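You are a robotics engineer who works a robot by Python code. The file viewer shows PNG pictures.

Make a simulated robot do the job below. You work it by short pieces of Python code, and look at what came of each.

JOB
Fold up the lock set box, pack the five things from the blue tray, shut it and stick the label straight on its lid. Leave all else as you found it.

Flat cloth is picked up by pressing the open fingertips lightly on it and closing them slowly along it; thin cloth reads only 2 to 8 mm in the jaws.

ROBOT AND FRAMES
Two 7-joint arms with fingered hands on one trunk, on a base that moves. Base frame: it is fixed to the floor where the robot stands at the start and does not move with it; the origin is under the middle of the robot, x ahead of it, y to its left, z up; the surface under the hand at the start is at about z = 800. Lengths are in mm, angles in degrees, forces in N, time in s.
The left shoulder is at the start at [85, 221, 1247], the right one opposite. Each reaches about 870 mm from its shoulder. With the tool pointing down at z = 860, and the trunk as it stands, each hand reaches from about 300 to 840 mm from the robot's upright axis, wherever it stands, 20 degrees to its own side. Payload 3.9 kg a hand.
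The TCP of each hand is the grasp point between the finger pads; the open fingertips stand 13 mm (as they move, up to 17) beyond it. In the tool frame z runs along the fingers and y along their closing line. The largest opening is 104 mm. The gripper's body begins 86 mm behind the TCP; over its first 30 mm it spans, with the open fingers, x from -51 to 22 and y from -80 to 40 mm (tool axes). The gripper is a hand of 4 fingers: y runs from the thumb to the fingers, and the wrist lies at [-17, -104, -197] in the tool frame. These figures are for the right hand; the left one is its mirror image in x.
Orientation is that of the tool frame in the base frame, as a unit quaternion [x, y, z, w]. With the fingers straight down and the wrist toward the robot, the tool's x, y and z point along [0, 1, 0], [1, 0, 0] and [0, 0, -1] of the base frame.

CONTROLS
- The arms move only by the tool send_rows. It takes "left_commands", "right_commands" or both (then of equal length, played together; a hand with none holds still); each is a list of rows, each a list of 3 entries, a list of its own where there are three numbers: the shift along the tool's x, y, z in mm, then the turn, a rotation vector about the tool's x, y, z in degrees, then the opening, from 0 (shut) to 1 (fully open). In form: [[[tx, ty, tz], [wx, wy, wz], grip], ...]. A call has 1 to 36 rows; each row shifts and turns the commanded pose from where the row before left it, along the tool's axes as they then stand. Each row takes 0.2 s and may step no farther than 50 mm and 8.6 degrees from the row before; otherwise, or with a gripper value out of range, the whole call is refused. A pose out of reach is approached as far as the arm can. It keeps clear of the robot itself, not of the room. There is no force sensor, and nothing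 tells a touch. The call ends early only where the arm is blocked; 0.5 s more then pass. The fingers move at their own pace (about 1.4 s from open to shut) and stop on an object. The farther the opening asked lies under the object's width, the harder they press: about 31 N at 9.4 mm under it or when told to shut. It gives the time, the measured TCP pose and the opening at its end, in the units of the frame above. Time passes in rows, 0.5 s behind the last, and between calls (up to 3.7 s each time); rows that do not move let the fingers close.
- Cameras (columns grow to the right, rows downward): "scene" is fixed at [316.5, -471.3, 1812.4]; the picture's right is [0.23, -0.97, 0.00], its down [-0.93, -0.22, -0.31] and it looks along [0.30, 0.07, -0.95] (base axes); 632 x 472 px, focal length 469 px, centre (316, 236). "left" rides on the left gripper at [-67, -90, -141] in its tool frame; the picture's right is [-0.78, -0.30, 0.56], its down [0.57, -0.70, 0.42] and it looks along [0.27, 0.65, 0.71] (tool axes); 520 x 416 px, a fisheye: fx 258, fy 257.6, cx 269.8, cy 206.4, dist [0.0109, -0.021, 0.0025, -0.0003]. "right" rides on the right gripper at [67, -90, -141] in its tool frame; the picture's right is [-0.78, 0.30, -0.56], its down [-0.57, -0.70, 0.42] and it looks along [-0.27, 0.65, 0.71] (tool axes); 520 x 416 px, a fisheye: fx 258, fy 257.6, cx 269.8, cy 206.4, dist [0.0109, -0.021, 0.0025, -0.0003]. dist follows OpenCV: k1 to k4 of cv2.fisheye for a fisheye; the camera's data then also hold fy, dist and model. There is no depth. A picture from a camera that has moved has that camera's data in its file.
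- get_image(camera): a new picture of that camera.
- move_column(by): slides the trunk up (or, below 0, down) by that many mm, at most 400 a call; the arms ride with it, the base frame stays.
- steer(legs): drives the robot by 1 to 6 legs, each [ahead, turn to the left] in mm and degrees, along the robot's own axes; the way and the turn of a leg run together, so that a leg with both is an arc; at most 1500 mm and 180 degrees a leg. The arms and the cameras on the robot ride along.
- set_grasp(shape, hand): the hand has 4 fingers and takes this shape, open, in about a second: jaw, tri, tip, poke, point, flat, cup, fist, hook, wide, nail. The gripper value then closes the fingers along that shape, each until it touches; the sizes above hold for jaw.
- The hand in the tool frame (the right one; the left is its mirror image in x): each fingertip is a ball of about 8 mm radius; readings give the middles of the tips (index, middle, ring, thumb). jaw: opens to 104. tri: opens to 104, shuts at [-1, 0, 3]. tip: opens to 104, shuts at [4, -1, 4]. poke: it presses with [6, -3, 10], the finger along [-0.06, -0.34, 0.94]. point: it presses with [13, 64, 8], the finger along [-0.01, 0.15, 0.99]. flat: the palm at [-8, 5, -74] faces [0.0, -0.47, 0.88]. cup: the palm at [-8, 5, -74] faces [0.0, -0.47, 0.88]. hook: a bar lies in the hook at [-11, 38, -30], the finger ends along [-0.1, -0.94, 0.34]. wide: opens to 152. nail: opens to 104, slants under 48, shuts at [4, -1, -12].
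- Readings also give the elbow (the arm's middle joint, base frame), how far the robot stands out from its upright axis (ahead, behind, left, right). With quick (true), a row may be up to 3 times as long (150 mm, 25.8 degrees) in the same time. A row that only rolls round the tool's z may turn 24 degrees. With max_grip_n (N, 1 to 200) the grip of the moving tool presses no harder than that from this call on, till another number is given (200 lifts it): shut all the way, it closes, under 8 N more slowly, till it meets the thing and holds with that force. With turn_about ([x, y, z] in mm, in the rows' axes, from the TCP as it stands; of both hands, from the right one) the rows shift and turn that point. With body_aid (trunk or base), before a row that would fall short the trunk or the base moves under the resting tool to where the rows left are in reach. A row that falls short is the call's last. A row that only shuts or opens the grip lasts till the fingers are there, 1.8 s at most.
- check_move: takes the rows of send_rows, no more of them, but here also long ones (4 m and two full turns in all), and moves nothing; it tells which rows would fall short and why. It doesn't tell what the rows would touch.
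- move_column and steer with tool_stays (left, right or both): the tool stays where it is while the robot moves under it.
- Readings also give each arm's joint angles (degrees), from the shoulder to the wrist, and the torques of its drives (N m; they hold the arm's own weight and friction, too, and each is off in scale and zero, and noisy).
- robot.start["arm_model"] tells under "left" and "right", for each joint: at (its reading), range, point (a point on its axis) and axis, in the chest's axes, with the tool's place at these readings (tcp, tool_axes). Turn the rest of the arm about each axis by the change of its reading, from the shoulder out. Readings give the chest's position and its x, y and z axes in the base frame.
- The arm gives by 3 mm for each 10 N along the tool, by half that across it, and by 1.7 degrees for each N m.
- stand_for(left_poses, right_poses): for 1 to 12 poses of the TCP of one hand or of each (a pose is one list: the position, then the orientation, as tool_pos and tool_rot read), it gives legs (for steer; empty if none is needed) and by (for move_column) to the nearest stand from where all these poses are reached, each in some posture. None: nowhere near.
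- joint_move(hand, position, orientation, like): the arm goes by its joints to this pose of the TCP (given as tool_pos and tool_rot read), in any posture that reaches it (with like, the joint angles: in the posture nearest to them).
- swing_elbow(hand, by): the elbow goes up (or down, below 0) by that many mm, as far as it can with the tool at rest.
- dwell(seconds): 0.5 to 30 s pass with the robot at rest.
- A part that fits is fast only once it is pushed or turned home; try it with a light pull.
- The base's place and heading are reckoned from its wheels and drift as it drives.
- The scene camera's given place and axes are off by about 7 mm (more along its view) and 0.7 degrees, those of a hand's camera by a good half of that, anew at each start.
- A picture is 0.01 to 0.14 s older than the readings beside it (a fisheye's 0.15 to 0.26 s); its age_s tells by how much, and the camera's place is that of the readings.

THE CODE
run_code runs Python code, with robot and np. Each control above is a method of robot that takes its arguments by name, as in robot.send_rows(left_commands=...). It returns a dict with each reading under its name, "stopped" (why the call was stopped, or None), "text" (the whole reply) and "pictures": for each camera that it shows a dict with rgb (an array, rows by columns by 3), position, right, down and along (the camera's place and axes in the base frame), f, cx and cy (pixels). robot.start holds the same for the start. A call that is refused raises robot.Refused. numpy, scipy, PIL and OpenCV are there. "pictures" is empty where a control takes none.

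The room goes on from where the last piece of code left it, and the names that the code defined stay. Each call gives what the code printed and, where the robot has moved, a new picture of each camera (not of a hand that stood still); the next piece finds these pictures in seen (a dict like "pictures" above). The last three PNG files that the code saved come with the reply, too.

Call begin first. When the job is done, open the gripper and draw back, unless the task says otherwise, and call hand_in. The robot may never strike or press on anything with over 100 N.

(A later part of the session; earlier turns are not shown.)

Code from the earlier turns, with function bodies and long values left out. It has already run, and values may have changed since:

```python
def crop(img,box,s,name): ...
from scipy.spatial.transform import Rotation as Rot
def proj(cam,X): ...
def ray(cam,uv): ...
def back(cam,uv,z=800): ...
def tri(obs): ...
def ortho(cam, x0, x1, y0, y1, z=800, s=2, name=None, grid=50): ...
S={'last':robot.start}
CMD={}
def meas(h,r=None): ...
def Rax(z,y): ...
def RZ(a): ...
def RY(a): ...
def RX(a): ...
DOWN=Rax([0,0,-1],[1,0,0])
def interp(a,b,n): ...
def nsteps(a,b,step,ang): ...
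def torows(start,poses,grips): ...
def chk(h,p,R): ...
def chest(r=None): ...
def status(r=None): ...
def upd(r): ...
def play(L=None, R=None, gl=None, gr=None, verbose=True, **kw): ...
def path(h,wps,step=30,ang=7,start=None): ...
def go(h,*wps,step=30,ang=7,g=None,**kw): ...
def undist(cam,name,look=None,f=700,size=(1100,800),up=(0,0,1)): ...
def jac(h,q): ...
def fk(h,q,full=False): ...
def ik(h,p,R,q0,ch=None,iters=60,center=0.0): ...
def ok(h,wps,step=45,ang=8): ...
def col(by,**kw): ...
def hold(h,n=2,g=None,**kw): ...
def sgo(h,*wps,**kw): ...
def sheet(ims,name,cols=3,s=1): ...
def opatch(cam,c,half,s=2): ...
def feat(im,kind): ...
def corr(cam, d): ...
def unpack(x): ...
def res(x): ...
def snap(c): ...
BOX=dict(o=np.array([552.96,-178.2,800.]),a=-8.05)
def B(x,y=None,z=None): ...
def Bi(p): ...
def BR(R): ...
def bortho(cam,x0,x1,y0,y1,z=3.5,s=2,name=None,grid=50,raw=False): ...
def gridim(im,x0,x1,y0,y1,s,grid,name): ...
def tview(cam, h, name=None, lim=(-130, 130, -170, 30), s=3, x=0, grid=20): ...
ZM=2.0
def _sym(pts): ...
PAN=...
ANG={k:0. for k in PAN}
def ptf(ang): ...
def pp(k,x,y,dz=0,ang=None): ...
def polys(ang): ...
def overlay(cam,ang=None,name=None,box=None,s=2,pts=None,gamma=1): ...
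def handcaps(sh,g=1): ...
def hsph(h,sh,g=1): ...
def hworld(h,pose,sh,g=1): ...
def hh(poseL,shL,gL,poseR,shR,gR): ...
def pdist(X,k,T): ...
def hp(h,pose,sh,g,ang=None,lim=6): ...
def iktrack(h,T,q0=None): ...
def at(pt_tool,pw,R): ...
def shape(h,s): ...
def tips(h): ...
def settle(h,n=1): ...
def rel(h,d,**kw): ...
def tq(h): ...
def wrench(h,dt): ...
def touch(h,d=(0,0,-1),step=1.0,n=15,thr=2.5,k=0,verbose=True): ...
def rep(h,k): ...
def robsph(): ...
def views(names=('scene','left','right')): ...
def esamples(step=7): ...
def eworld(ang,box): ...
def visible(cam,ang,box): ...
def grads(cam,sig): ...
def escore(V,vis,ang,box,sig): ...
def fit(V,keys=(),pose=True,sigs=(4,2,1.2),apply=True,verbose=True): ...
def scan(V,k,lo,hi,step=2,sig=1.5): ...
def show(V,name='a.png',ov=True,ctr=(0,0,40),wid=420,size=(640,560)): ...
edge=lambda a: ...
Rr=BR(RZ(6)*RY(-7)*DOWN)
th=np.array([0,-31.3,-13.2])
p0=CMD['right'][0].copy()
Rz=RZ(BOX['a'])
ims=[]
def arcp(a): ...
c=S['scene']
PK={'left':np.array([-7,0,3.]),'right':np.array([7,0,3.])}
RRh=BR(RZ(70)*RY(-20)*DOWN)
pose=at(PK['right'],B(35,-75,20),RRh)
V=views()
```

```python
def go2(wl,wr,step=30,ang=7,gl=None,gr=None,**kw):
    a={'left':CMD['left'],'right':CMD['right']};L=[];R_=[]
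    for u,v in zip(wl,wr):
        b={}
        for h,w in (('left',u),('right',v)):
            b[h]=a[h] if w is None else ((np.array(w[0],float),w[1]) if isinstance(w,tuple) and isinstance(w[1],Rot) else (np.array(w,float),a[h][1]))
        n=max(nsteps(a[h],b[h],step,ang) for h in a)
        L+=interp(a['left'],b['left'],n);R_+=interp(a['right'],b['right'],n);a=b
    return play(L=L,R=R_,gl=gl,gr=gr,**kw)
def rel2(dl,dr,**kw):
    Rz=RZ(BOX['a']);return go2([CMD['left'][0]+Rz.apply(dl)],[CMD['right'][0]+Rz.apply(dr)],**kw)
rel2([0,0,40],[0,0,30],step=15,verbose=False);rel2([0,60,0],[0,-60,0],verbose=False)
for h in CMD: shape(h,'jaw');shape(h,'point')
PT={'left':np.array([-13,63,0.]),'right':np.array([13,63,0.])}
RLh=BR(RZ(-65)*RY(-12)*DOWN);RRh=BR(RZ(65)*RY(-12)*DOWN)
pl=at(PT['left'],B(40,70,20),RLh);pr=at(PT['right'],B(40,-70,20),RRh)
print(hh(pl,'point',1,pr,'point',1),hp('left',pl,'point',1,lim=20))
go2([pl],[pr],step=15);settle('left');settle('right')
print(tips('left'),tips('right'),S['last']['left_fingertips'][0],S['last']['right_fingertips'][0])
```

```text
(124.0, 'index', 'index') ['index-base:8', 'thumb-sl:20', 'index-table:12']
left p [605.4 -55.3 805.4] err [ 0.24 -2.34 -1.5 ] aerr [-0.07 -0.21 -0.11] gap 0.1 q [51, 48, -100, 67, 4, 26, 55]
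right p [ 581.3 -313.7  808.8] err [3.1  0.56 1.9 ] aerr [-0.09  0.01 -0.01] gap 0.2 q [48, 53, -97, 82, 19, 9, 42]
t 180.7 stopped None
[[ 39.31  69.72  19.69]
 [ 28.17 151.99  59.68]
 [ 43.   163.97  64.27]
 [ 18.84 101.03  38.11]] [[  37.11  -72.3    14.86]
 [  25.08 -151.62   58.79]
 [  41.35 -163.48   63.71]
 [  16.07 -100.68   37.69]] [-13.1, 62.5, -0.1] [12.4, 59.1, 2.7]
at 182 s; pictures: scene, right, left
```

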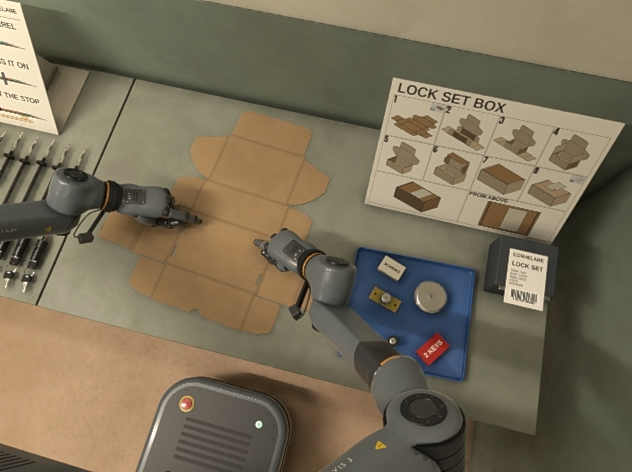

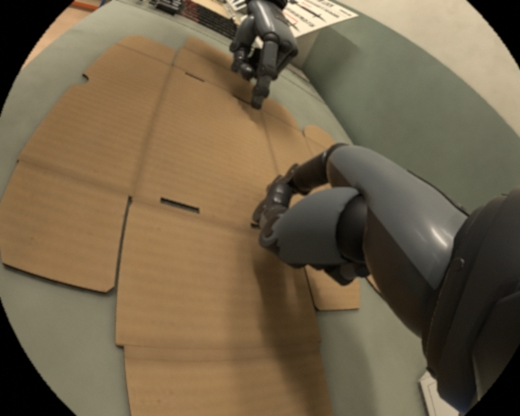

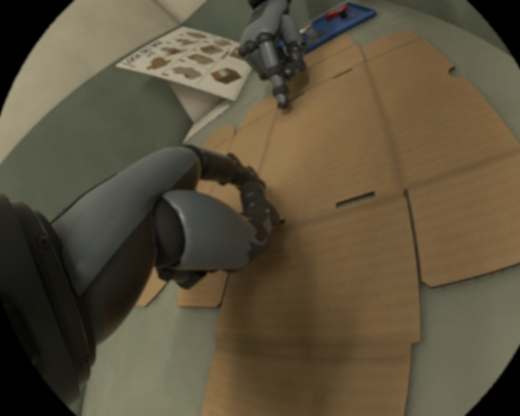

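```python
T0={}
def zero(h,n=2):
    T0[h]=np.mean([(hold(h,1,verbose=False),tq(h))[1] for i in range(n)],0)
def force(h): return RZ(-BOX['a']).apply(wrench(h,tq(h)-T0[h]))
def rep(h,k=0):
    print(h[0],Bi(CMD[h][0]),'e',RZ(-BOX['a']).apply(meas(h)[0]-CMD[h][0]),'tip',tips(h)[k],S['last'][h+'_fingertips'][k],'F',force(h))
def press(h,F=5,k=0,z0=12,step=1.0,n=10,verbose=True):
    dz=tips(h)[k][2]-z0
    if dz>0: rel(h,[0,0,-dz],step=6,verbose=False)
    zero(h)
    for i in range(n):
        rel(h,[0,0,-step],verbose=False)
        if force(h)[2]>F: break
    if verbose: rep(h,k)
press('left',5,z0=13);press('right',5,z0=13)
def boxmove(hs,o,a,n):
    T={h:[] for h in hs}
    for s_ in np.linspace(0,1,n+1)[1:]:
        oo=BOX['o']+(np.array(o)-BOX['o'])*s_;dR=RZ((a-BOX['a'])*s_)
        for h in hs: T[h].append((oo+dR.apply(CMD[h][0]-BOX['o']),dR*CMD[h][1]))
    return T
T=boxmove(['left','right'],[460,-170,800],-1,14)
print(iktrack('left',T['left']),iktrack('right',T['right']))
play(L=T['left'],R=T['right']);BOX.update(o=np.array([460,-170,800.]),a=-1)
rep('left');rep('right')
V=views();fit(V,[],sigs=(8,4,2,1.2));show(V,ctr=(-30,0,0),size=(520,460),wid=600)
```

```text
l [ 25.74 131.34  -7.79] e [-0.98  1.07  1.89] tip [39.54 70.13  7.34] [-12.8, 64.1, 0.6] F [-2.65  2.09  8.32]
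r [  25.74 -131.34   -5.15] e [-0.92  1.07  0.75] tip [ 39.6  -69.55   9.01] [12.4, 62.7, -0.2] F [-0.36 -0.15  2.94]
(np.float64(0.0), 48, [29, 62, -84, 91, -8, 11, 52], array([ 247.,  271., 1189.])) (np.float64(0.0), 49, [35, 59, -90, 95, 9, 5, 38], array([ 247., -625., 1190.]))
left p [490.5 -38.5 793.6] err [2.47 0.63 1.39] aerr [-0.16 -0.19 -0.08] gap 0.0 q [30, 62, -86, 93, 0, 10, 45]
right p [ 484.  -299.2  795.7] err [0.56 2.57 0.85] aerr [ 0.02 -0.03 -0.29] gap 96.0 q [34, 59, -90, 96, 12, 4, 35]
t 197.5 stopped None
l [ 25.74 131.34  -7.79] e [2.46 0.67 1.39] tip [42.3  70.99  6.34] [-12.9, 62.6, 0.5] F [10.74 -3.08 -2.47]
r [  25.74 -131.34   -5.15] e [0.51 2.58 0.85] tip [ 41.14 -67.74   8.71] [12.6, 62.9, 0.1] F [ 7.2   1.46 -1.83]
fit [ 456.1  -142.15  800.  ] -4.6 {} score 0.26
at 197 s; pictures: scene, right, left, a.png
```

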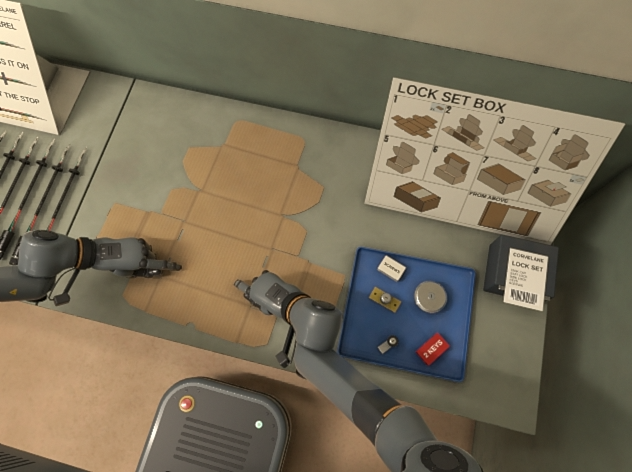

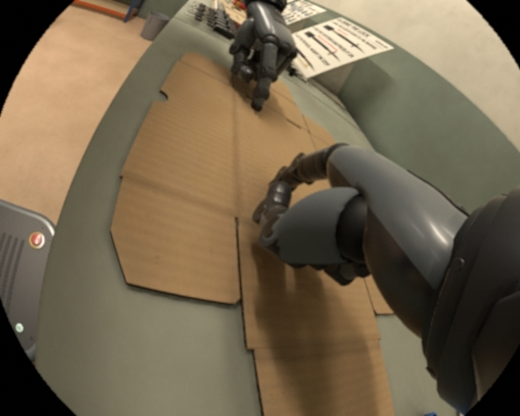

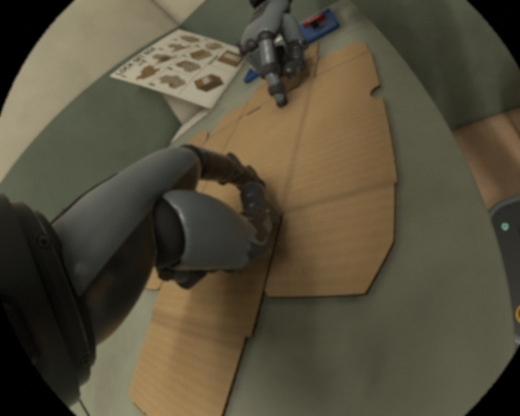

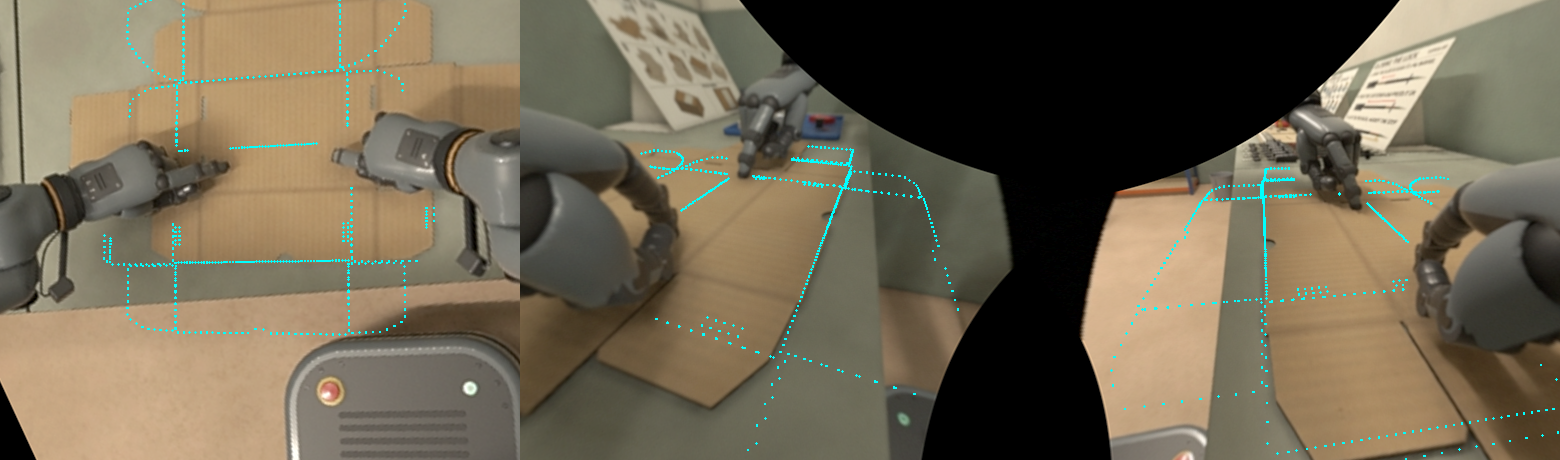

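```python
BOX.update(o=np.array([540,-175,800.]),a=-3);fit(V[:1],[],sigs=(8,4,2,1.2));fit(V,[],sigs=(2,1.2))
HIST=[]
_upd0=upd
def upd(r):
    S['last']=r
    if 'left_joint angles' in r: HIST.append({k:v for k,v in r.items() if k not in('text','pictures')})
    return r
for h in ('left','right'):
    print(h)
    for dz in (0,2,2,2,-2,-2,-2,-1.5,-1.5):
        rel(h,[0,0,dz],verbose=False);print(Bi(CMD[h][0])[2].round(1),(meas(h)[0]-CMD[h][0])[2].round(1),tips(h)[0],S['last'][h+'_fingertips'][0],tq(h))
```

```text
fit [ 532.05 -176.35  800.  ] -4.96 {} score 0.47
fit [ 532.75 -181.45  800.  ] -4.8 {} score 0.46
left
-7.8 3.3 [-36.41  77.77   8.38] [-12.9, 62.6, 0.5] [ 4.55 10.37  4.27  2.5  -0.4   0.17  0.  ]
-5.8 2.2 [-38.73  78.36   9.34] [-13.4, 62.1, 0.2] [ 6.01 11.4   4.68  2.2  -0.34  0.22  0.09]
-3.8 -0.1 [-40.42  78.49   8.83] [-13.1, 60.9, -0.1] [ 6.65 11.57  5.52  2.14 -0.27  0.22  0.15]
-1.8 0.9 [-38.99  81.8   10.22] [-12.1, 60.8, 1.4] [ 7.11 10.17  6.29  2.47 -0.17  0.43  0.14]
-3.8 -0.3 [-37.88  78.24   8.12] [-13.3, 62.7, 0.8] [ 6.34  8.99  6.57  2.45 -0.2   0.49  0.11]
-5.8 0.3 [-37.55  76.87   8.62] [-13.1, 65.1, -0.5] [ 5.65 10.34  5.66  2.01 -0.22  0.27  0.05]
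-7.8 2.1 [-38.53  77.88   8.75] [-13.8, 63.6, -0.9] [ 5.48 11.64  5.43  1.24 -0.22 -0.05  0.02]
-9.3 4.3 [-38.12  79.06  10.4 ] [-13.0, 63.1, -1.6] [ 4.85 11.66  4.55  0.91 -0.28 -0.42 -0.01]
-10.8 5.9 [-38.45  79.93   9.61] [-12.7, 62.3, -0.6] [ 4.34  9.75  3.93  0.33 -0.29 -0.43 -0.05]
right
-5.2 0.9 [-28.93 -59.19   7.75] [13.1, 62.7, 0.9] [ 9.18  3.52  5.43  4.68 -0.4   0.7  -0.02]
-3.2 0.7 [-30.66 -63.93  10.44] [13.3, 61.7, -0.1] [10.04  3.48  5.92  4.55 -0.37  0.84  0.02]
-1.2 0.3 [-29.1  -61.27  12.71] [13.5, 63.5, -0.4] [10.28  3.61  6.29  4.58 -0.37  0.93  0.01]
0.8 1.4 [-29.61 -61.29  15.69] [13.5, 63.5, -0.4] [ 9.78  3.81  6.42  4.95 -0.47  0.87  0.02]
-1.2 0.9 [-31.99 -61.76  13.19] [13.5, 63.5, -0.4] [ 9.52  3.08  6.95  4.89 -0.48  0.93 -0.02]
-3.2 0.8 [-30.75 -60.96  11.09] [13.5, 63.5, -0.4] [ 9.35  3.05  6.74  4.53 -0.4   0.96  0.  ]
-5.2 2.3 [-30.12 -60.23  10.71] [13.5, 63.5, -0.4] [ 9.89  3.19  5.89  3.83 -0.3   0.72 -0.07]
-6.7 0.8 [-30.85 -61.36   7.47] [13.3, 63.3, 0.2] [ 8.24  3.02  5.01  3.18 -0.43  0.32 -0.1 ]
-8.2 3.1 [-30.65 -60.57  10.27] [13.6, 63.7, -1.5] [ 7.74  2.73  4.11  3.69 -0.46  0.24 -0.13]
at 208 s; pictures: scene, right, left
```

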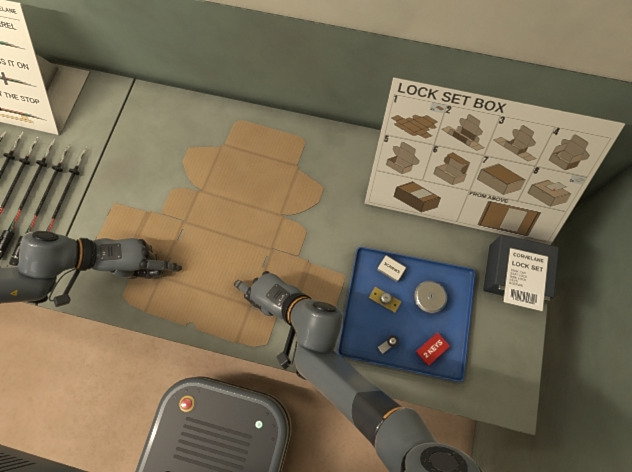

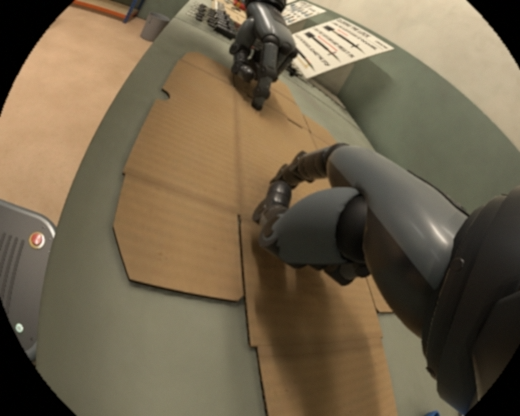

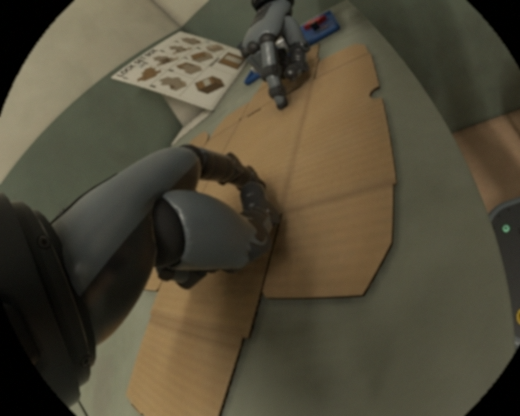

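```python
rel2([0,0,-1],[0,0,-1.5],verbose=False)
tg=BOX['o']+[-40,4,0]
T=boxmove(['left','right'],tg,-3,8)
play(L=T['left'],R=T['right'],verbose=False)
old=dict(BOX)
V=views();best=None
def refit(V,guesses):
    res_=[]
    for o,a in guesses:
        BOX.update(o=np.array(o,float),a=a);ang,box=fit(V[:1],[],sigs=(6,3,1.5),apply=False,verbose=False)
        vis=[visible(V[0],ang,box)];res_.append((escore(V[:1],vis,ang,box,1.5)/vis[0].sum(),box))
    res_.sort(key=lambda t:-t[0]);BOX.update(res_[0][1]);fit(V,[],sigs=(2,1.2))
refit(V,[(old['o']+(tg-old['o'])*s_,old['a']) for s_ in (0,.33,.66,1)])
print(tq('left'),tq('right'))
```

```text
fit [ 521.  -177.6  800. ] -4.45 {} score 0.45
[ 2.13 10.79  1.86  1.41 -0.56 -0.39 -0.08] [ 5.13  4.15  0.8   3.7  -0.57 -0.45 -0.25]
at 211 s; pictures: scene, right, left
```

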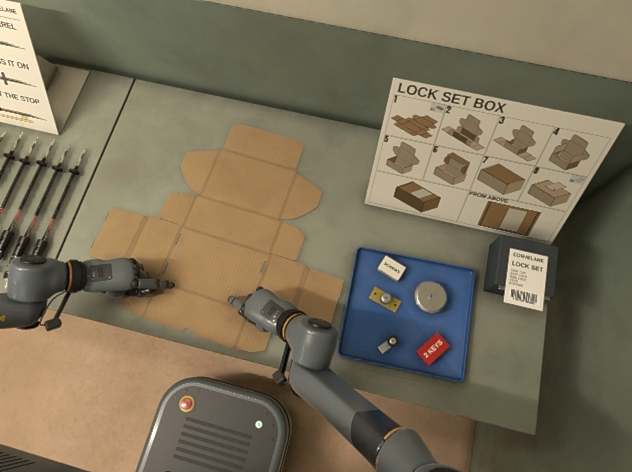

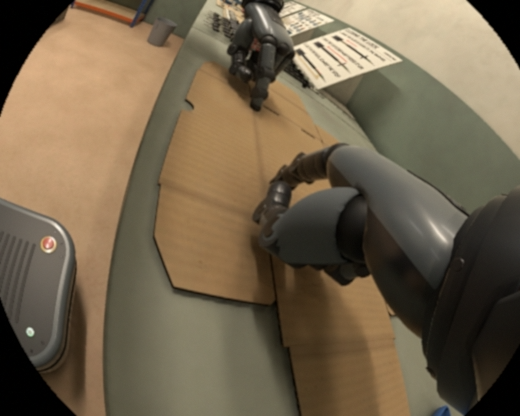

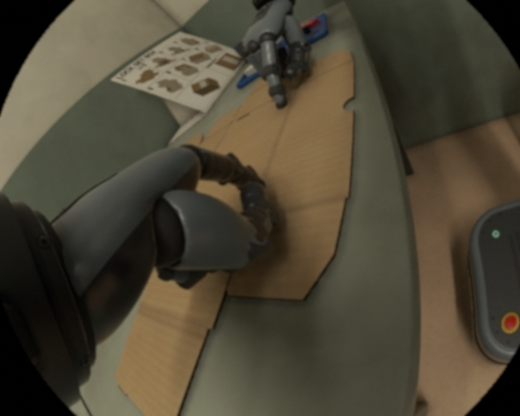

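```python
rel2([0,0,50],[0,0,50],step=20,verbose=False);rel2([60,70,0],[60,-70,0],verbose=False)
for h in CMD: shape(h,'flat')
hold('left',3,verbose=False);print(S['last']['left_fingertips'],S['last']['right_fingertips'])
FT={'left':np.array([11,106,-20.]),'right':np.array([-11,106,-20.])}
RLh=BR(RZ(-50)*DOWN);RRh=BR(RZ(50)*DOWN)
pl=at(FT['left'],B(50,60,20),RLh);pr=at(FT['right'],B(50,-60,20),RRh)
print(hh(pl,'flat',1,pr,'flat',1),hp('left',pl,'flat',1,lim=20))
go2([pl],[pr],step=20)
print(tips('left'),tips('right'))
for i in range(7):
    rel2([0,0,-2.5],[0,0,-2.5],verbose=False);print(tips('left')[:3,2],tq('left')[5],tips('right')[:3,2],tq('right')[5])
```

```text
[[-16.4, 93.9, -19.1], [10.5, 106.3, -19.3], [39.3, 95.9, -23.0], [-40.6, 55.9, -46.0]] [[17.1, 95.0, -25.2], [-11.6, 105.0, -20.1], [-38.8, 96.9, -24.1], [41.3, 55.9, -47.0]]
(86.1, 'index', 'index') ['index-base:12', 'middle-base:8', 'ring-base:10', 'middle-b:15', 'ring-b:11', 'ring-ebl:18', 'index-table:16', 'middle-table:12', 'ring-table:14']
left p [505.8 -41.4 799.2] err [ 0.87  0.41 -0.8 ] aerr [ 0.21 -0.29 -0.27] gap 0.2 q [45, 62, -100, 99, 5, -9, 59]
right p [ 480.7 -310.2  800. ] err [-3.41 -0.94  0.  ] aerr [ 0.04  0.11 -0.22] gap 96.0 q [31, 58, -84, 105, 11, -23, 48]
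t 217.8 stopped None
[[ 21.59  51.83  18.19]
 [ 50.2   59.48  18.56]
 [ 65.88  84.86  22.04]
 [-21.44  65.48  44.94]] [[ 18.44 -51.76  25.16]
 [ 46.8  -62.65  20.  ]
 [ 62.35 -86.4   23.95]
 [-25.24 -66.    47.03]]
[16.08 16.45 19.9 ] 0.47 [21.87 16.71 20.7 ] 0.79
[14.98 15.35 18.8 ] 0.42 [18.87 13.71 17.7 ] 0.74
[10.25 10.57 13.97] 0.42 [16.67 11.51 15.5 ] 0.84
[ 9.39 10.44 13.29] 0.36 [16.29  9.29 15.15] 0.72
[ 9.87  9.34 12.11] 0.33 [14.25 10.37 13.24] 0.56
[14.52  9.51 10.8 ] 0.12 [11.07  7.26 10.13] 0.01
[11.29  8.88 10.64] 0.16 [11.18  7.54 10.52] -0.1
at 222 s; pictures: scene, right, left
```

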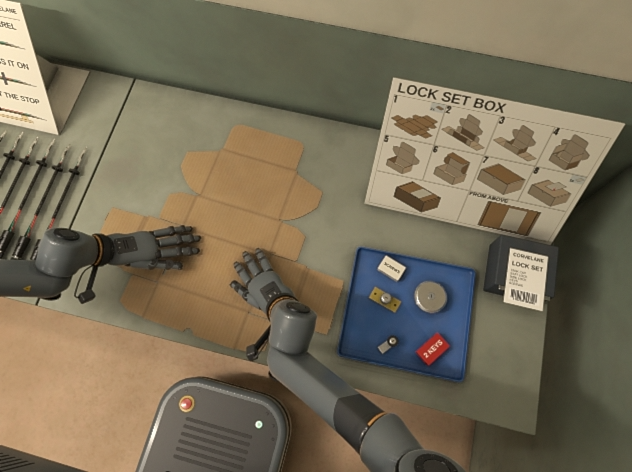

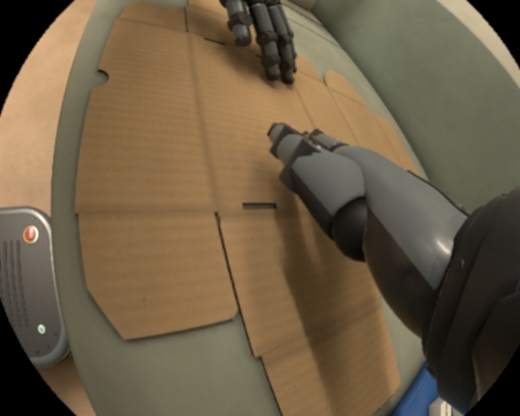

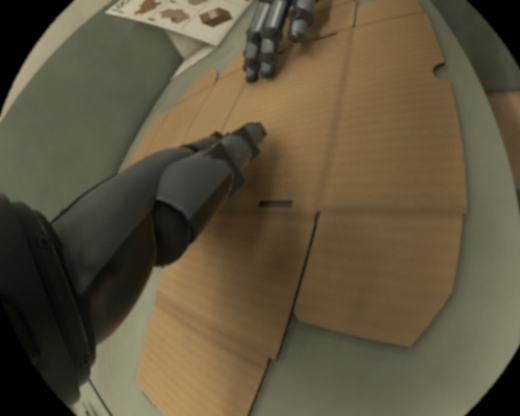

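```python
rel2([0,0,-2],[0,0,0],verbose=False)
tg=np.array([461,-170,800.])
T=boxmove(['left','right'],tg,-1,12)
play(L=T['left'],R=T['right'])
old=dict(BOX)
V=views()
refit(V,[(old['o']+(tg-old['o'])*s_,old['a']+(-1-old['a'])*s_) for s_ in (0,.25,.5,.75,1)])
print(tq('left'),tq('right'))
```

```text
left p [439.6 -35.7 783.4] err [ 2.82 -0.27  2.9 ] aerr [-1.13 -1.62  0.41] gap 0.0 q [24, 64, -85, 105, -9, -14, 60]
right p [ 432.8 -301.8  786. ] err [0.7  1.85 3.5 ] aerr [ 0.87 -0.94 -0.47] gap 96.0 q [22, 59, -81, 107, 2, -22, 47]
t 226.1 stopped None
fit [ 499.06 -177.38  800.  ] -4.04 {} score 0.44
[ 2.79 10.52  1.24  1.72  0.07 -0.13  0.01] [ 4.73  3.39  0.34  4.72  0.09 -0.33 -0.16]
at 226 s; pictures: scene, right, left
```

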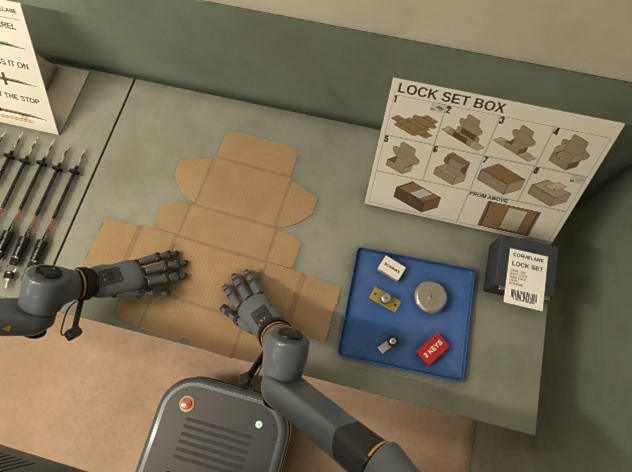

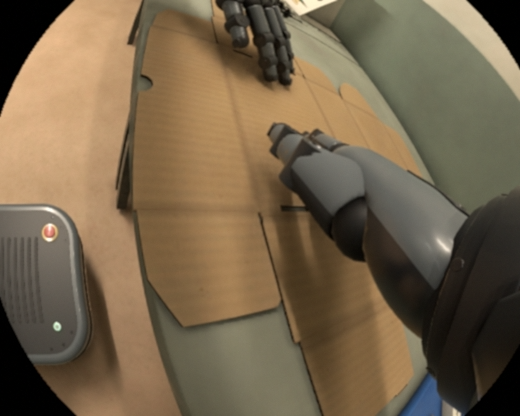

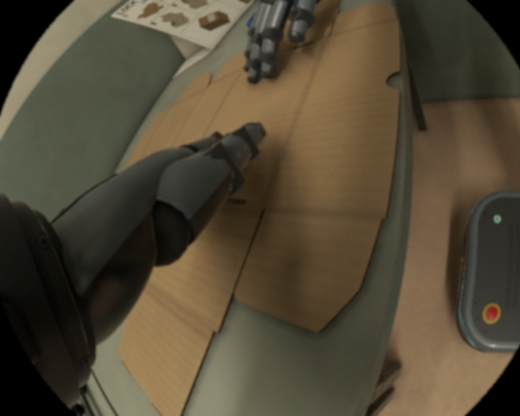

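```python
rel2([0,0,25],[0,0,25],verbose=False);rel2([110,0,0],[110,0,0],verbose=False);rel2([0,0,-24],[0,0,-24],step=8,verbose=False)
rel2([-115,5,0],[-105,5,0],step=8,verbose=False)
old=dict(BOX)
V=views()
refit(V,[(old['o']+np.array([-80,0,0])*s_,old['a']) for s_ in (0,.2,.4,.6,.8,1)])
print(tips('left'),tips('right'))
```

```text
fit [ 397.99 -172.21  800.  ] 0.97 {} score 0.39
[[ 86.16  53.89   9.92]
 [115.55  61.96   7.79]
 [131.8   87.09  10.07]
 [ 42.62  71.35  31.1 ]] [[ 89.09 -43.3   15.35]
 [116.76 -54.62   9.99]
 [131.79 -79.42  14.39]
 [ 44.61 -56.27  36.41]]
at 233 s; pictures: scene, right, left
```

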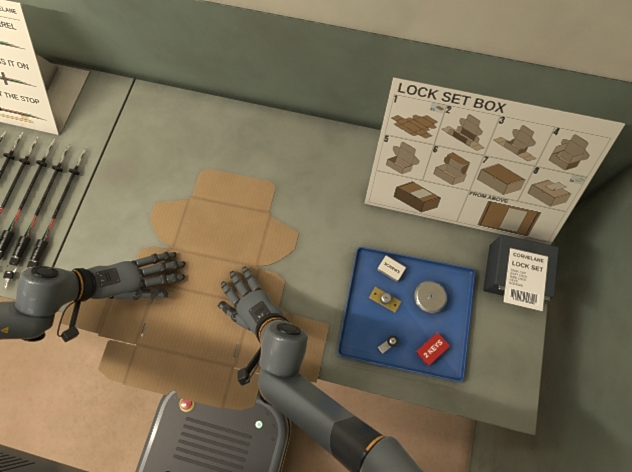

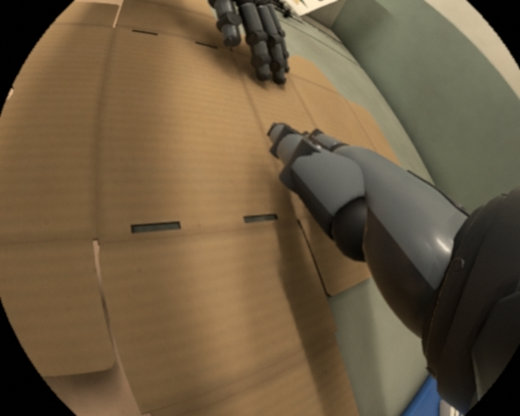

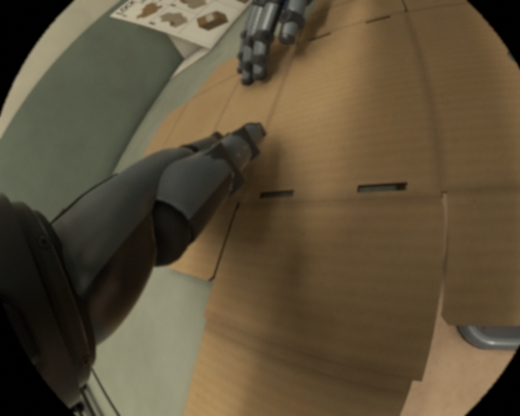

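```python
fit(V,['f','efl','efr']);show(V,ctr=(-30,0,0),size=(520,460),wid=600)
th=np.array([0,-31.3,-13.2])
for bx in (0,45):
  for yaw in (0,20,40,60):
    for pit in (20,35):
        Rr=BR(RZ(yaw)*RY(-pit)*DOWN)
        pose=at(th,B(-138+bx,-50,-8),Rr);pose2=at(th,B(-60+bx,-50,75),Rr)
        print(bx,yaw,pit,iktrack('right',path('right',[pose])),iktrack('right',path('right',[pose,pose2])))
```

```text
fit [ 397.99 -172.06  800.  ] 0.97 {'f': 7.0, 'efl': 0.6, 'efr': -0.7} score 0.4
0 0 20 (np.float64(0.0), 35, [-31, 27, -59, 98, -85, -48, 104], array([ -42., -499., 1090.])) (np.float64(0.0), 31, [-26, 26, -58, 113, -65, -52, 80], array([ -14., -498., 1075.]))
0 0 35 (np.float64(0.0), 31, [-31, 27, -57, 90, -110, -54, 125], array([ -42., -495., 1088.])) (np.float64(0.0), 31, [-27, 28, -57, 106, -91, -50, 104], array([ -20., -507., 1081.]))
0 20 20 (np.float64(0.0), 29, [-37, 28, -47, 101, -96, -21, 101], array([ -64., -502., 1106.])) (np.float64(0.0), 27, [-29, 30, -52, 117, -53, -32, 59], array([ -27., -513., 1087.]))
0 20 35 (np.float64(0.0), 4, [-62, -9, -27, 95, -46, 30, 13], array([-118., -302., 1155.])) (np.float64(0.0), 4, [-54, 1, -37, 113, -38, 6, 14], array([-115., -355., 1131.]))
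0 40 20 (np.float64(0.0), 27, [-39, 27, -44, 103, -60, 0, 52], array([ -73., -493., 1108.])) (np.float64(0.0), 24, [-11, 48, -63, 120, -38, -25, 59], array([  63., -597., 1111.]))
0 40 35 (np.float64(0.0), 18, [-48, 15, -34, 97, -44, 25, 24], array([-105., -429., 1118.])) (np.float64(0.0), 18, [-36, 28, -41, 113, -43, 5, 39], array([ -56., -503., 1101.]))
0 60 20 (np.float64(0.0), 35, [-17, 45, -63, 107, -33, -2, 38], array([  30., -586., 1110.])) (np.float64(0.0), 24, [6, 57, -74, 120, -22, -13, 49], array([ 138., -631., 1145.]))
0 60 35 (np.float64(0.0), 37, [-28, 38, -51, 100, -30, 22, 25], array([ -22., -550., 1105.])) (np.float64(0.0), 31, [-15, 48, -54, 113, -28, 10, 40], array([  47., -599., 1117.]))
45 0 20 (np.float64(0.0), 36, [-27, 25, -57, 97, -79, -46, 99], array([ -20., -490., 1074.])) (np.float64(0.0), 34, [-20, 23, -55, 110, -59, -52, 75], array([  14., -485., 1059.]))
45 0 35 (np.float64(0.0), 33, [-29, 23, -53, 89, -108, -48, 123], array([ -28., -484., 1076.])) (np.float64(0.0), 33, [-25, 23, -52, 104, -89, -44, 100], array([  -7., -485., 1067.]))
45 20 20 (np.float64(0.0), 33, [-33, 24, -45, 99, -84, -18, 89], array([ -48., -484., 1088.])) (np.float64(0.0), 29, [-20, 29, -53, 115, -44, -35, 57], array([  19., -518., 1070.]))
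45 20 35 (np.float64(0.0), 11, [-55, -11, -25, 94, -50, 26, 18], array([ -96., -302., 1132.])) (np.float64(0.0), 11, [-45, 1, -35, 109, -44, 1, 24], array([ -81., -365., 1099.]))
45 40 20 (np.float64(0.0), 36, [-28, 31, -49, 103, -51, -7, 53], array([ -20., -521., 1088.])) (np.float64(0.0), 27, [-3, 46, -63, 117, -29, -26, 56], array([ 101., -594., 1104.]))
45 40 35 (np.float64(0.0), 26, [-40, 15, -35, 96, -43, 21, 29], array([ -75., -440., 1095.])) (np.float64(0.0), 26, [-26, 29, -42, 110, -42, 2, 45], array([ -10., -518., 1081.]))
45 60 20 (np.float64(0.0), 36, [-8, 46, -66, 105, -26, -4, 39], array([  75., -590., 1103.])) (np.float64(0.0), 28, [15, 56, -75, 116, -14, -12, 48], array([ 176., -626., 1148.]))
45 60 35 (np.float64(0.0), 37, [-20, 38, -52, 97, -26, 20, 28], array([  17., -556., 1092.])) (np.float64(0.0), 35, [-6, 48, -56, 109, -24, 9, 43], array([  89., -600., 1110.]))
at 233 s; pictures: a.png
```

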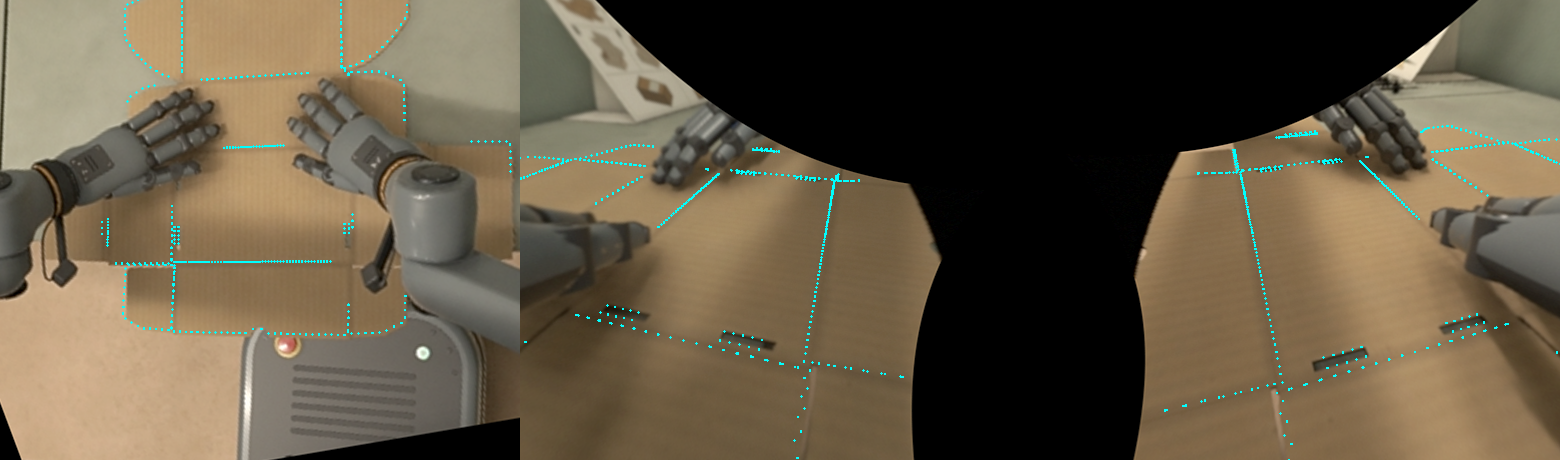

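```python
ANG.update(f=0,efl=0,efr=0)
rel2([0,0,50],[0,0,50],step=15,verbose=False);rel2([0,40,0],[0,-40,0],verbose=False)
shape('left','jaw');shape('left','point');shape('right','jaw');shape('right','nail')
RLh=BR(RZ(-85)*RY(-8)*DOWN)
sgo('left',at(PT['left'],B(45,60,50),RLh),at(PT['left'],B(45,60,15),RLh),step=20,verbose=False)
hold('left',1,verbose=False);print(tips('left')[0],tq('left')[5])
go('left',at(PT['left'],B(45,60,3),RLh),step=4,verbose=False);print(tips('left')[0],tq('left')[5])
Rr=BR(RZ(15)*RY(-25)*DOWN)
w=[at(th,B(-175,-60,70),Rr),at(th,B(-175,-50,-14),Rr)]
print(hp('right',w[1],'nail',.44,lim=10))
sgo('right',*w,step=20,g=.44);print(tips('right'))
V=views();fit(V,['f']);show(V,ctr=(-100,0,0),size=(520,460),wid=500)
```

```text
[47.18 62.37 11.82] 0.51
[45.98 57.79  8.4 ] 0.12
['index-f:-2', 'middle-f:4', 'ring-f:7', 'index-table:2', 'middle-table:7', 'thumb-table:-27']
left p [450.2 -50.5 797.9] err [ 1.8  -2.59  3.67] aerr [-1.07  0.01 -0.12] gap 0.2 q [49, 62, -108, 95, 2, 17, 41]
right p [ 255.2 -215.1  787.9] err [-1.3   0.58  0.64] aerr [-0.21 -0.1   0.05] gap 45.7 q [-29, 37, -62, 98, -100, -41, 116]
t 248.1 stopped None
[[-125.37  -25.39   10.91]
 [-161.91  -57.2    27.18]
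 [-163.44  -77.15   34.19]
 [-176.26  -49.01  -13.66]]
fit [ 395.99 -175.21  800.  ] 0.93 {'f': -0.4} score 0.43
at 248 s; pictures: scene, right, left, a.png
```

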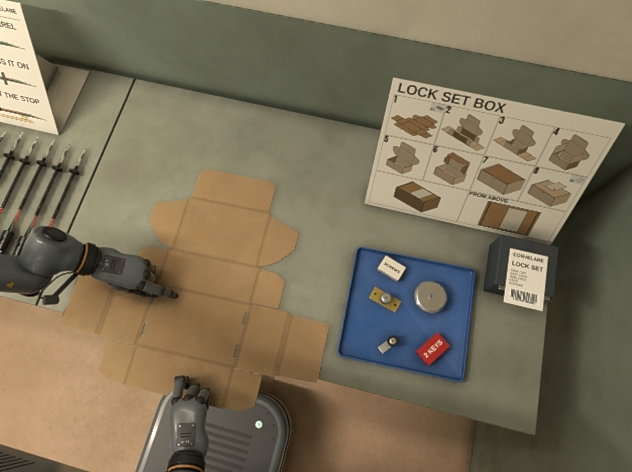

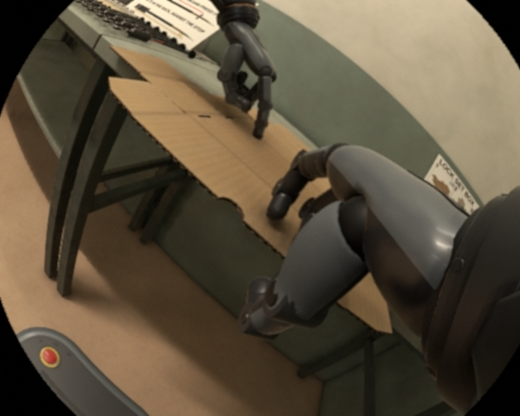

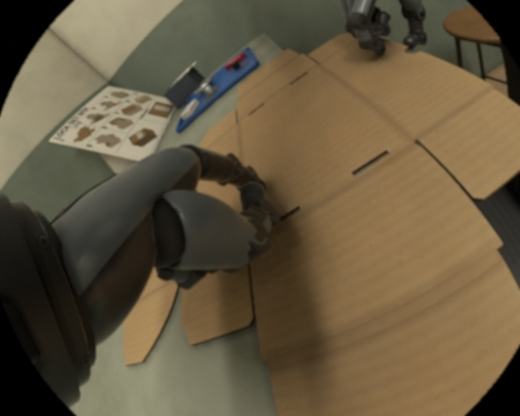

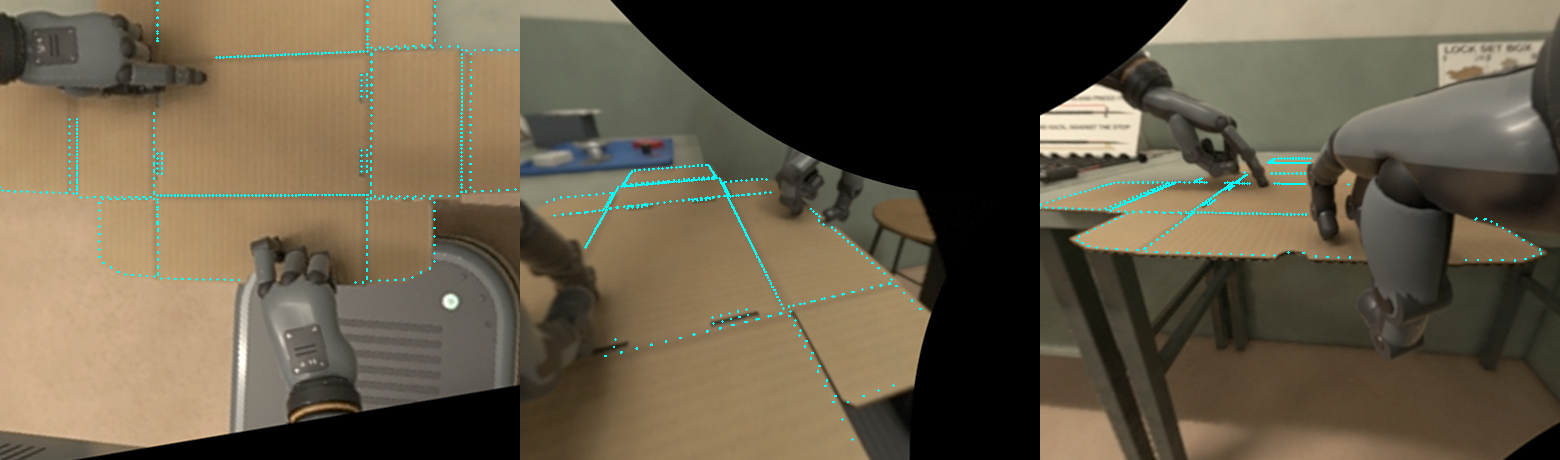

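```python
def fpt(a,r=70,y=-50,off=9.5): return pp('f',-66.7-r,y,-off,dict(ANG,f=a))
T=[at(th,B(-175,-50,-10),Rr),at(th,B(-137,-50,-9.5),Rr)]
go('right',*T,step=12,verbose=False)
T=[at(th,B(fpt(a)),Rr) for a in np.arange(0,91,6)]
for a,t in list(zip(np.arange(0,91,6),T))[::3]: print(a,hp('right',t,'nail',.44,dict(ANG,f=a),lim=4))
play(R=T)
ANG['f']=90;V=views();fit(V,['f','efl','efr']);show(V,'a.png',ctr=(-60,0,30),size=(520,460),wid=450)
go('right',*[at(th,B(fpt(a)),Rr) for a in (80,70,60,50)],step=12,verbose=False)
V=views();scan(V,'f',30,100);fit(V,['f','efl','efr']);show(V,'b.png',ctr=(-60,0,30),size=(520,460),wid=450)
```

```text
0 ['thumb-f:-1', 'thumb-table:-20']
18 ['thumb-f:-1', 'thumb-table:2']
36 ['thumb-f:-2']
54 ['thumb-f:-2']
72 ['thumb-f:-2']
90 ['thumb-f:-2']
left p [453.3 -51.  801.9] err [ 4.9  -3.09  7.67] aerr [-1.89 -0.06  1.15] gap 0.2 q [48, 63, -107, 95, 3, 17, 40]
right p [ 349.5 -216.1  873.5] err [-3.75  1.    0.24] aerr [-0.21 -0.1   0.05] gap 46.1 q [-30, 34, -54, 114, -75, -34, 85]
t 253.1 stopped None
fit [ 407.34 -176.46  800.  ] 5.83 {'f': 92.0, 'efl': -1.8, 'efr': 1.2} score 0.35
scan f [(np.float64(0.26), 46), (np.float64(0.25), 86), (np.float64(0.24), 84), (np.float64(0.24), 82)]
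fit [ 407.94 -179.91  800.  ] 8.03 {'f': 47.6, 'efl': -0.5, 'efr': 4.8} score 0.36
at 255 s; pictures: scene, right, left, a.png, b.png
```

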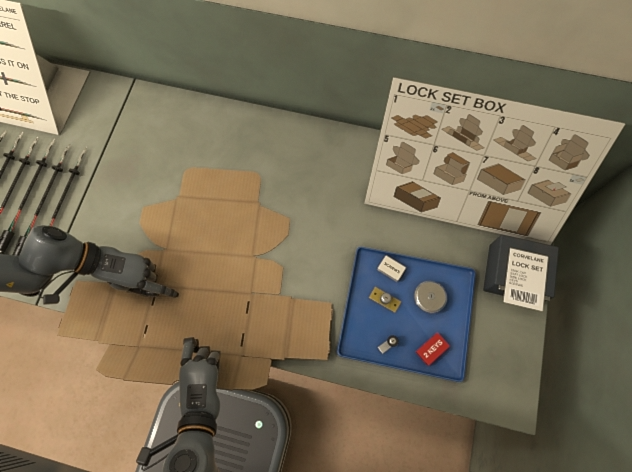

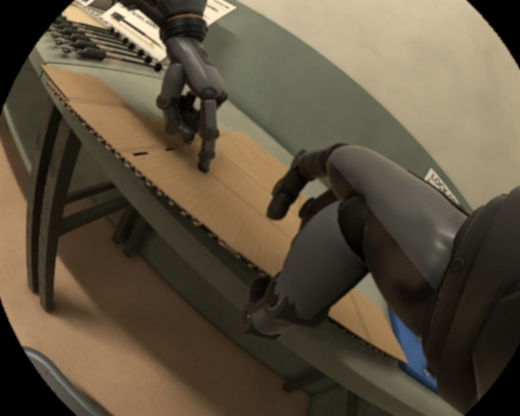

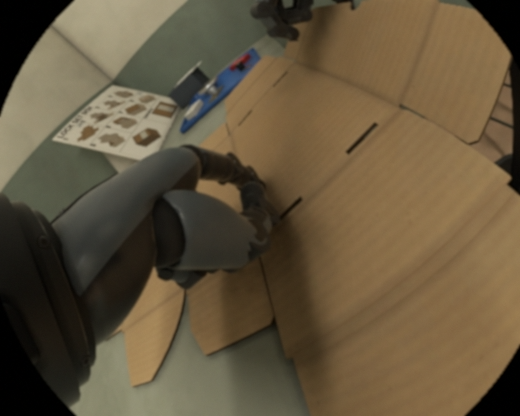

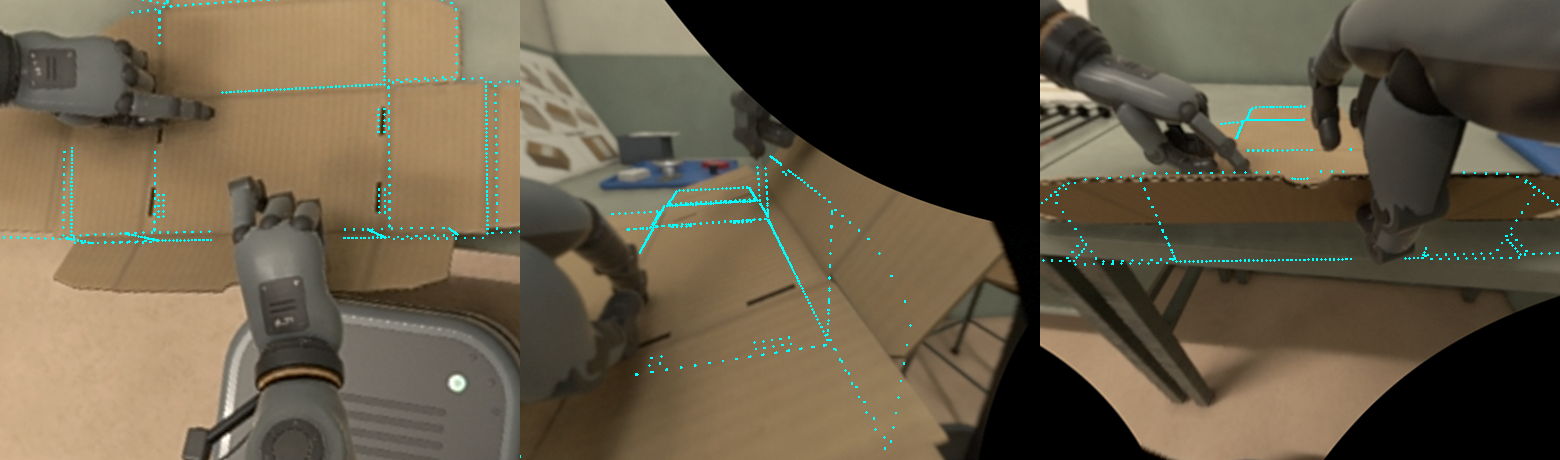

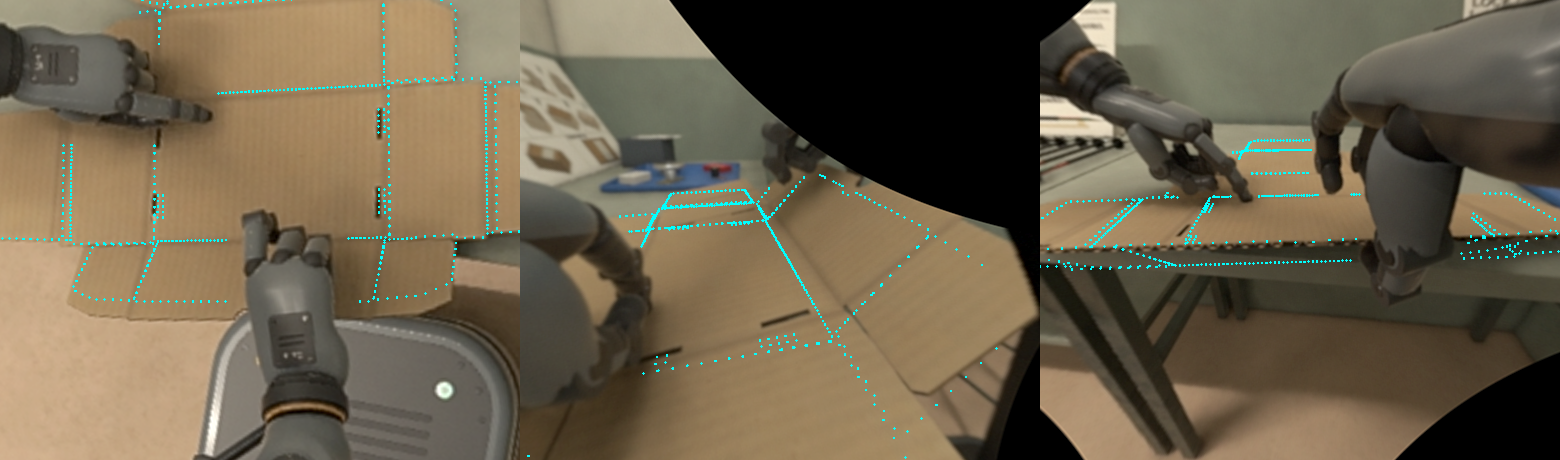

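```python
ANG.update(pitch=0.,roll=0.,dz=0.)
def ptf(ang):
    R=Rot.from_euler('xy',[ang.get('roll',0),ang.get('pitch',0)],degrees=True).as_matrix()
    p=np.array([66.7 if ang.get('pitch',0)>=0 else -66.7,-108.3*np.sign(ang.get('roll',0)),ZM])
    T={'base':(R,p-R@p+[0,0,ang.get('dz',0)])}
    for k,(par,hp_,ax,poly) in PAN.items():
        if par is None: continue
        a=ang.get(k,0)
        if k=='b': a=a+ang.get('pitch',0)   # b is counted from the table
        R0,t0=T[par];R=Rot.from_rotvec(np.radians(a)*np.array([ax[0],ax[1],0.])).as_matrix();p=np.array([hp_[0],hp_[1],ZM])
        T[k]=(R0@R,t0+R0@(p-R@p))
    return T
ANG.update(pitch=6,f=28,efl=0,efr=0);fit(V,['pitch','f','roll','sl','sr'])
tA=tq('right').copy();qA=S['last']['right_joint angles']
go('right',at(th,B(-137,-35,8),Rr),at(th,B(-140,-35,-10),Rr),at(th,B(-165,-35,-10),Rr),step=10,verbose=False)
print(tA,tq('right'),tq('left')[5],tips('left')[0])
V=views();ANG.update(pitch=0,roll=0,sl=0,sr=0);scan(V,'f',0,50);fit(V,['pitch','f']);show(V,'b.png',ctr=(-60,0,30),size=(520,460),wid=450)
```

```text
fit [ 406.09 -180.91  800.  ] 8.23 {'pitch': 9.2, 'f': 23.6, 'roll': -0.5, 'sl': 2.4, 'sr': 8.2} score 0.49
[-0.76 -0.48 -1.34 11.02 -1.01 -0.07  0.09] [-3.7   0.97 -2.71  7.47 -0.26 -0.01 -0.07] -0.57 [46.33 62.25  7.15]
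scan f [(np.float64(0.33), 4), (np.float64(0.31), 6), (np.float64(0.3), 2), (np.float64(0.28), 8)]
fit [ 403.74 -178.86  800.  ] 8.37 {'pitch': -2.0, 'f': 7.5} score 0.43
at 257 s; pictures: scene, right, b.png
```

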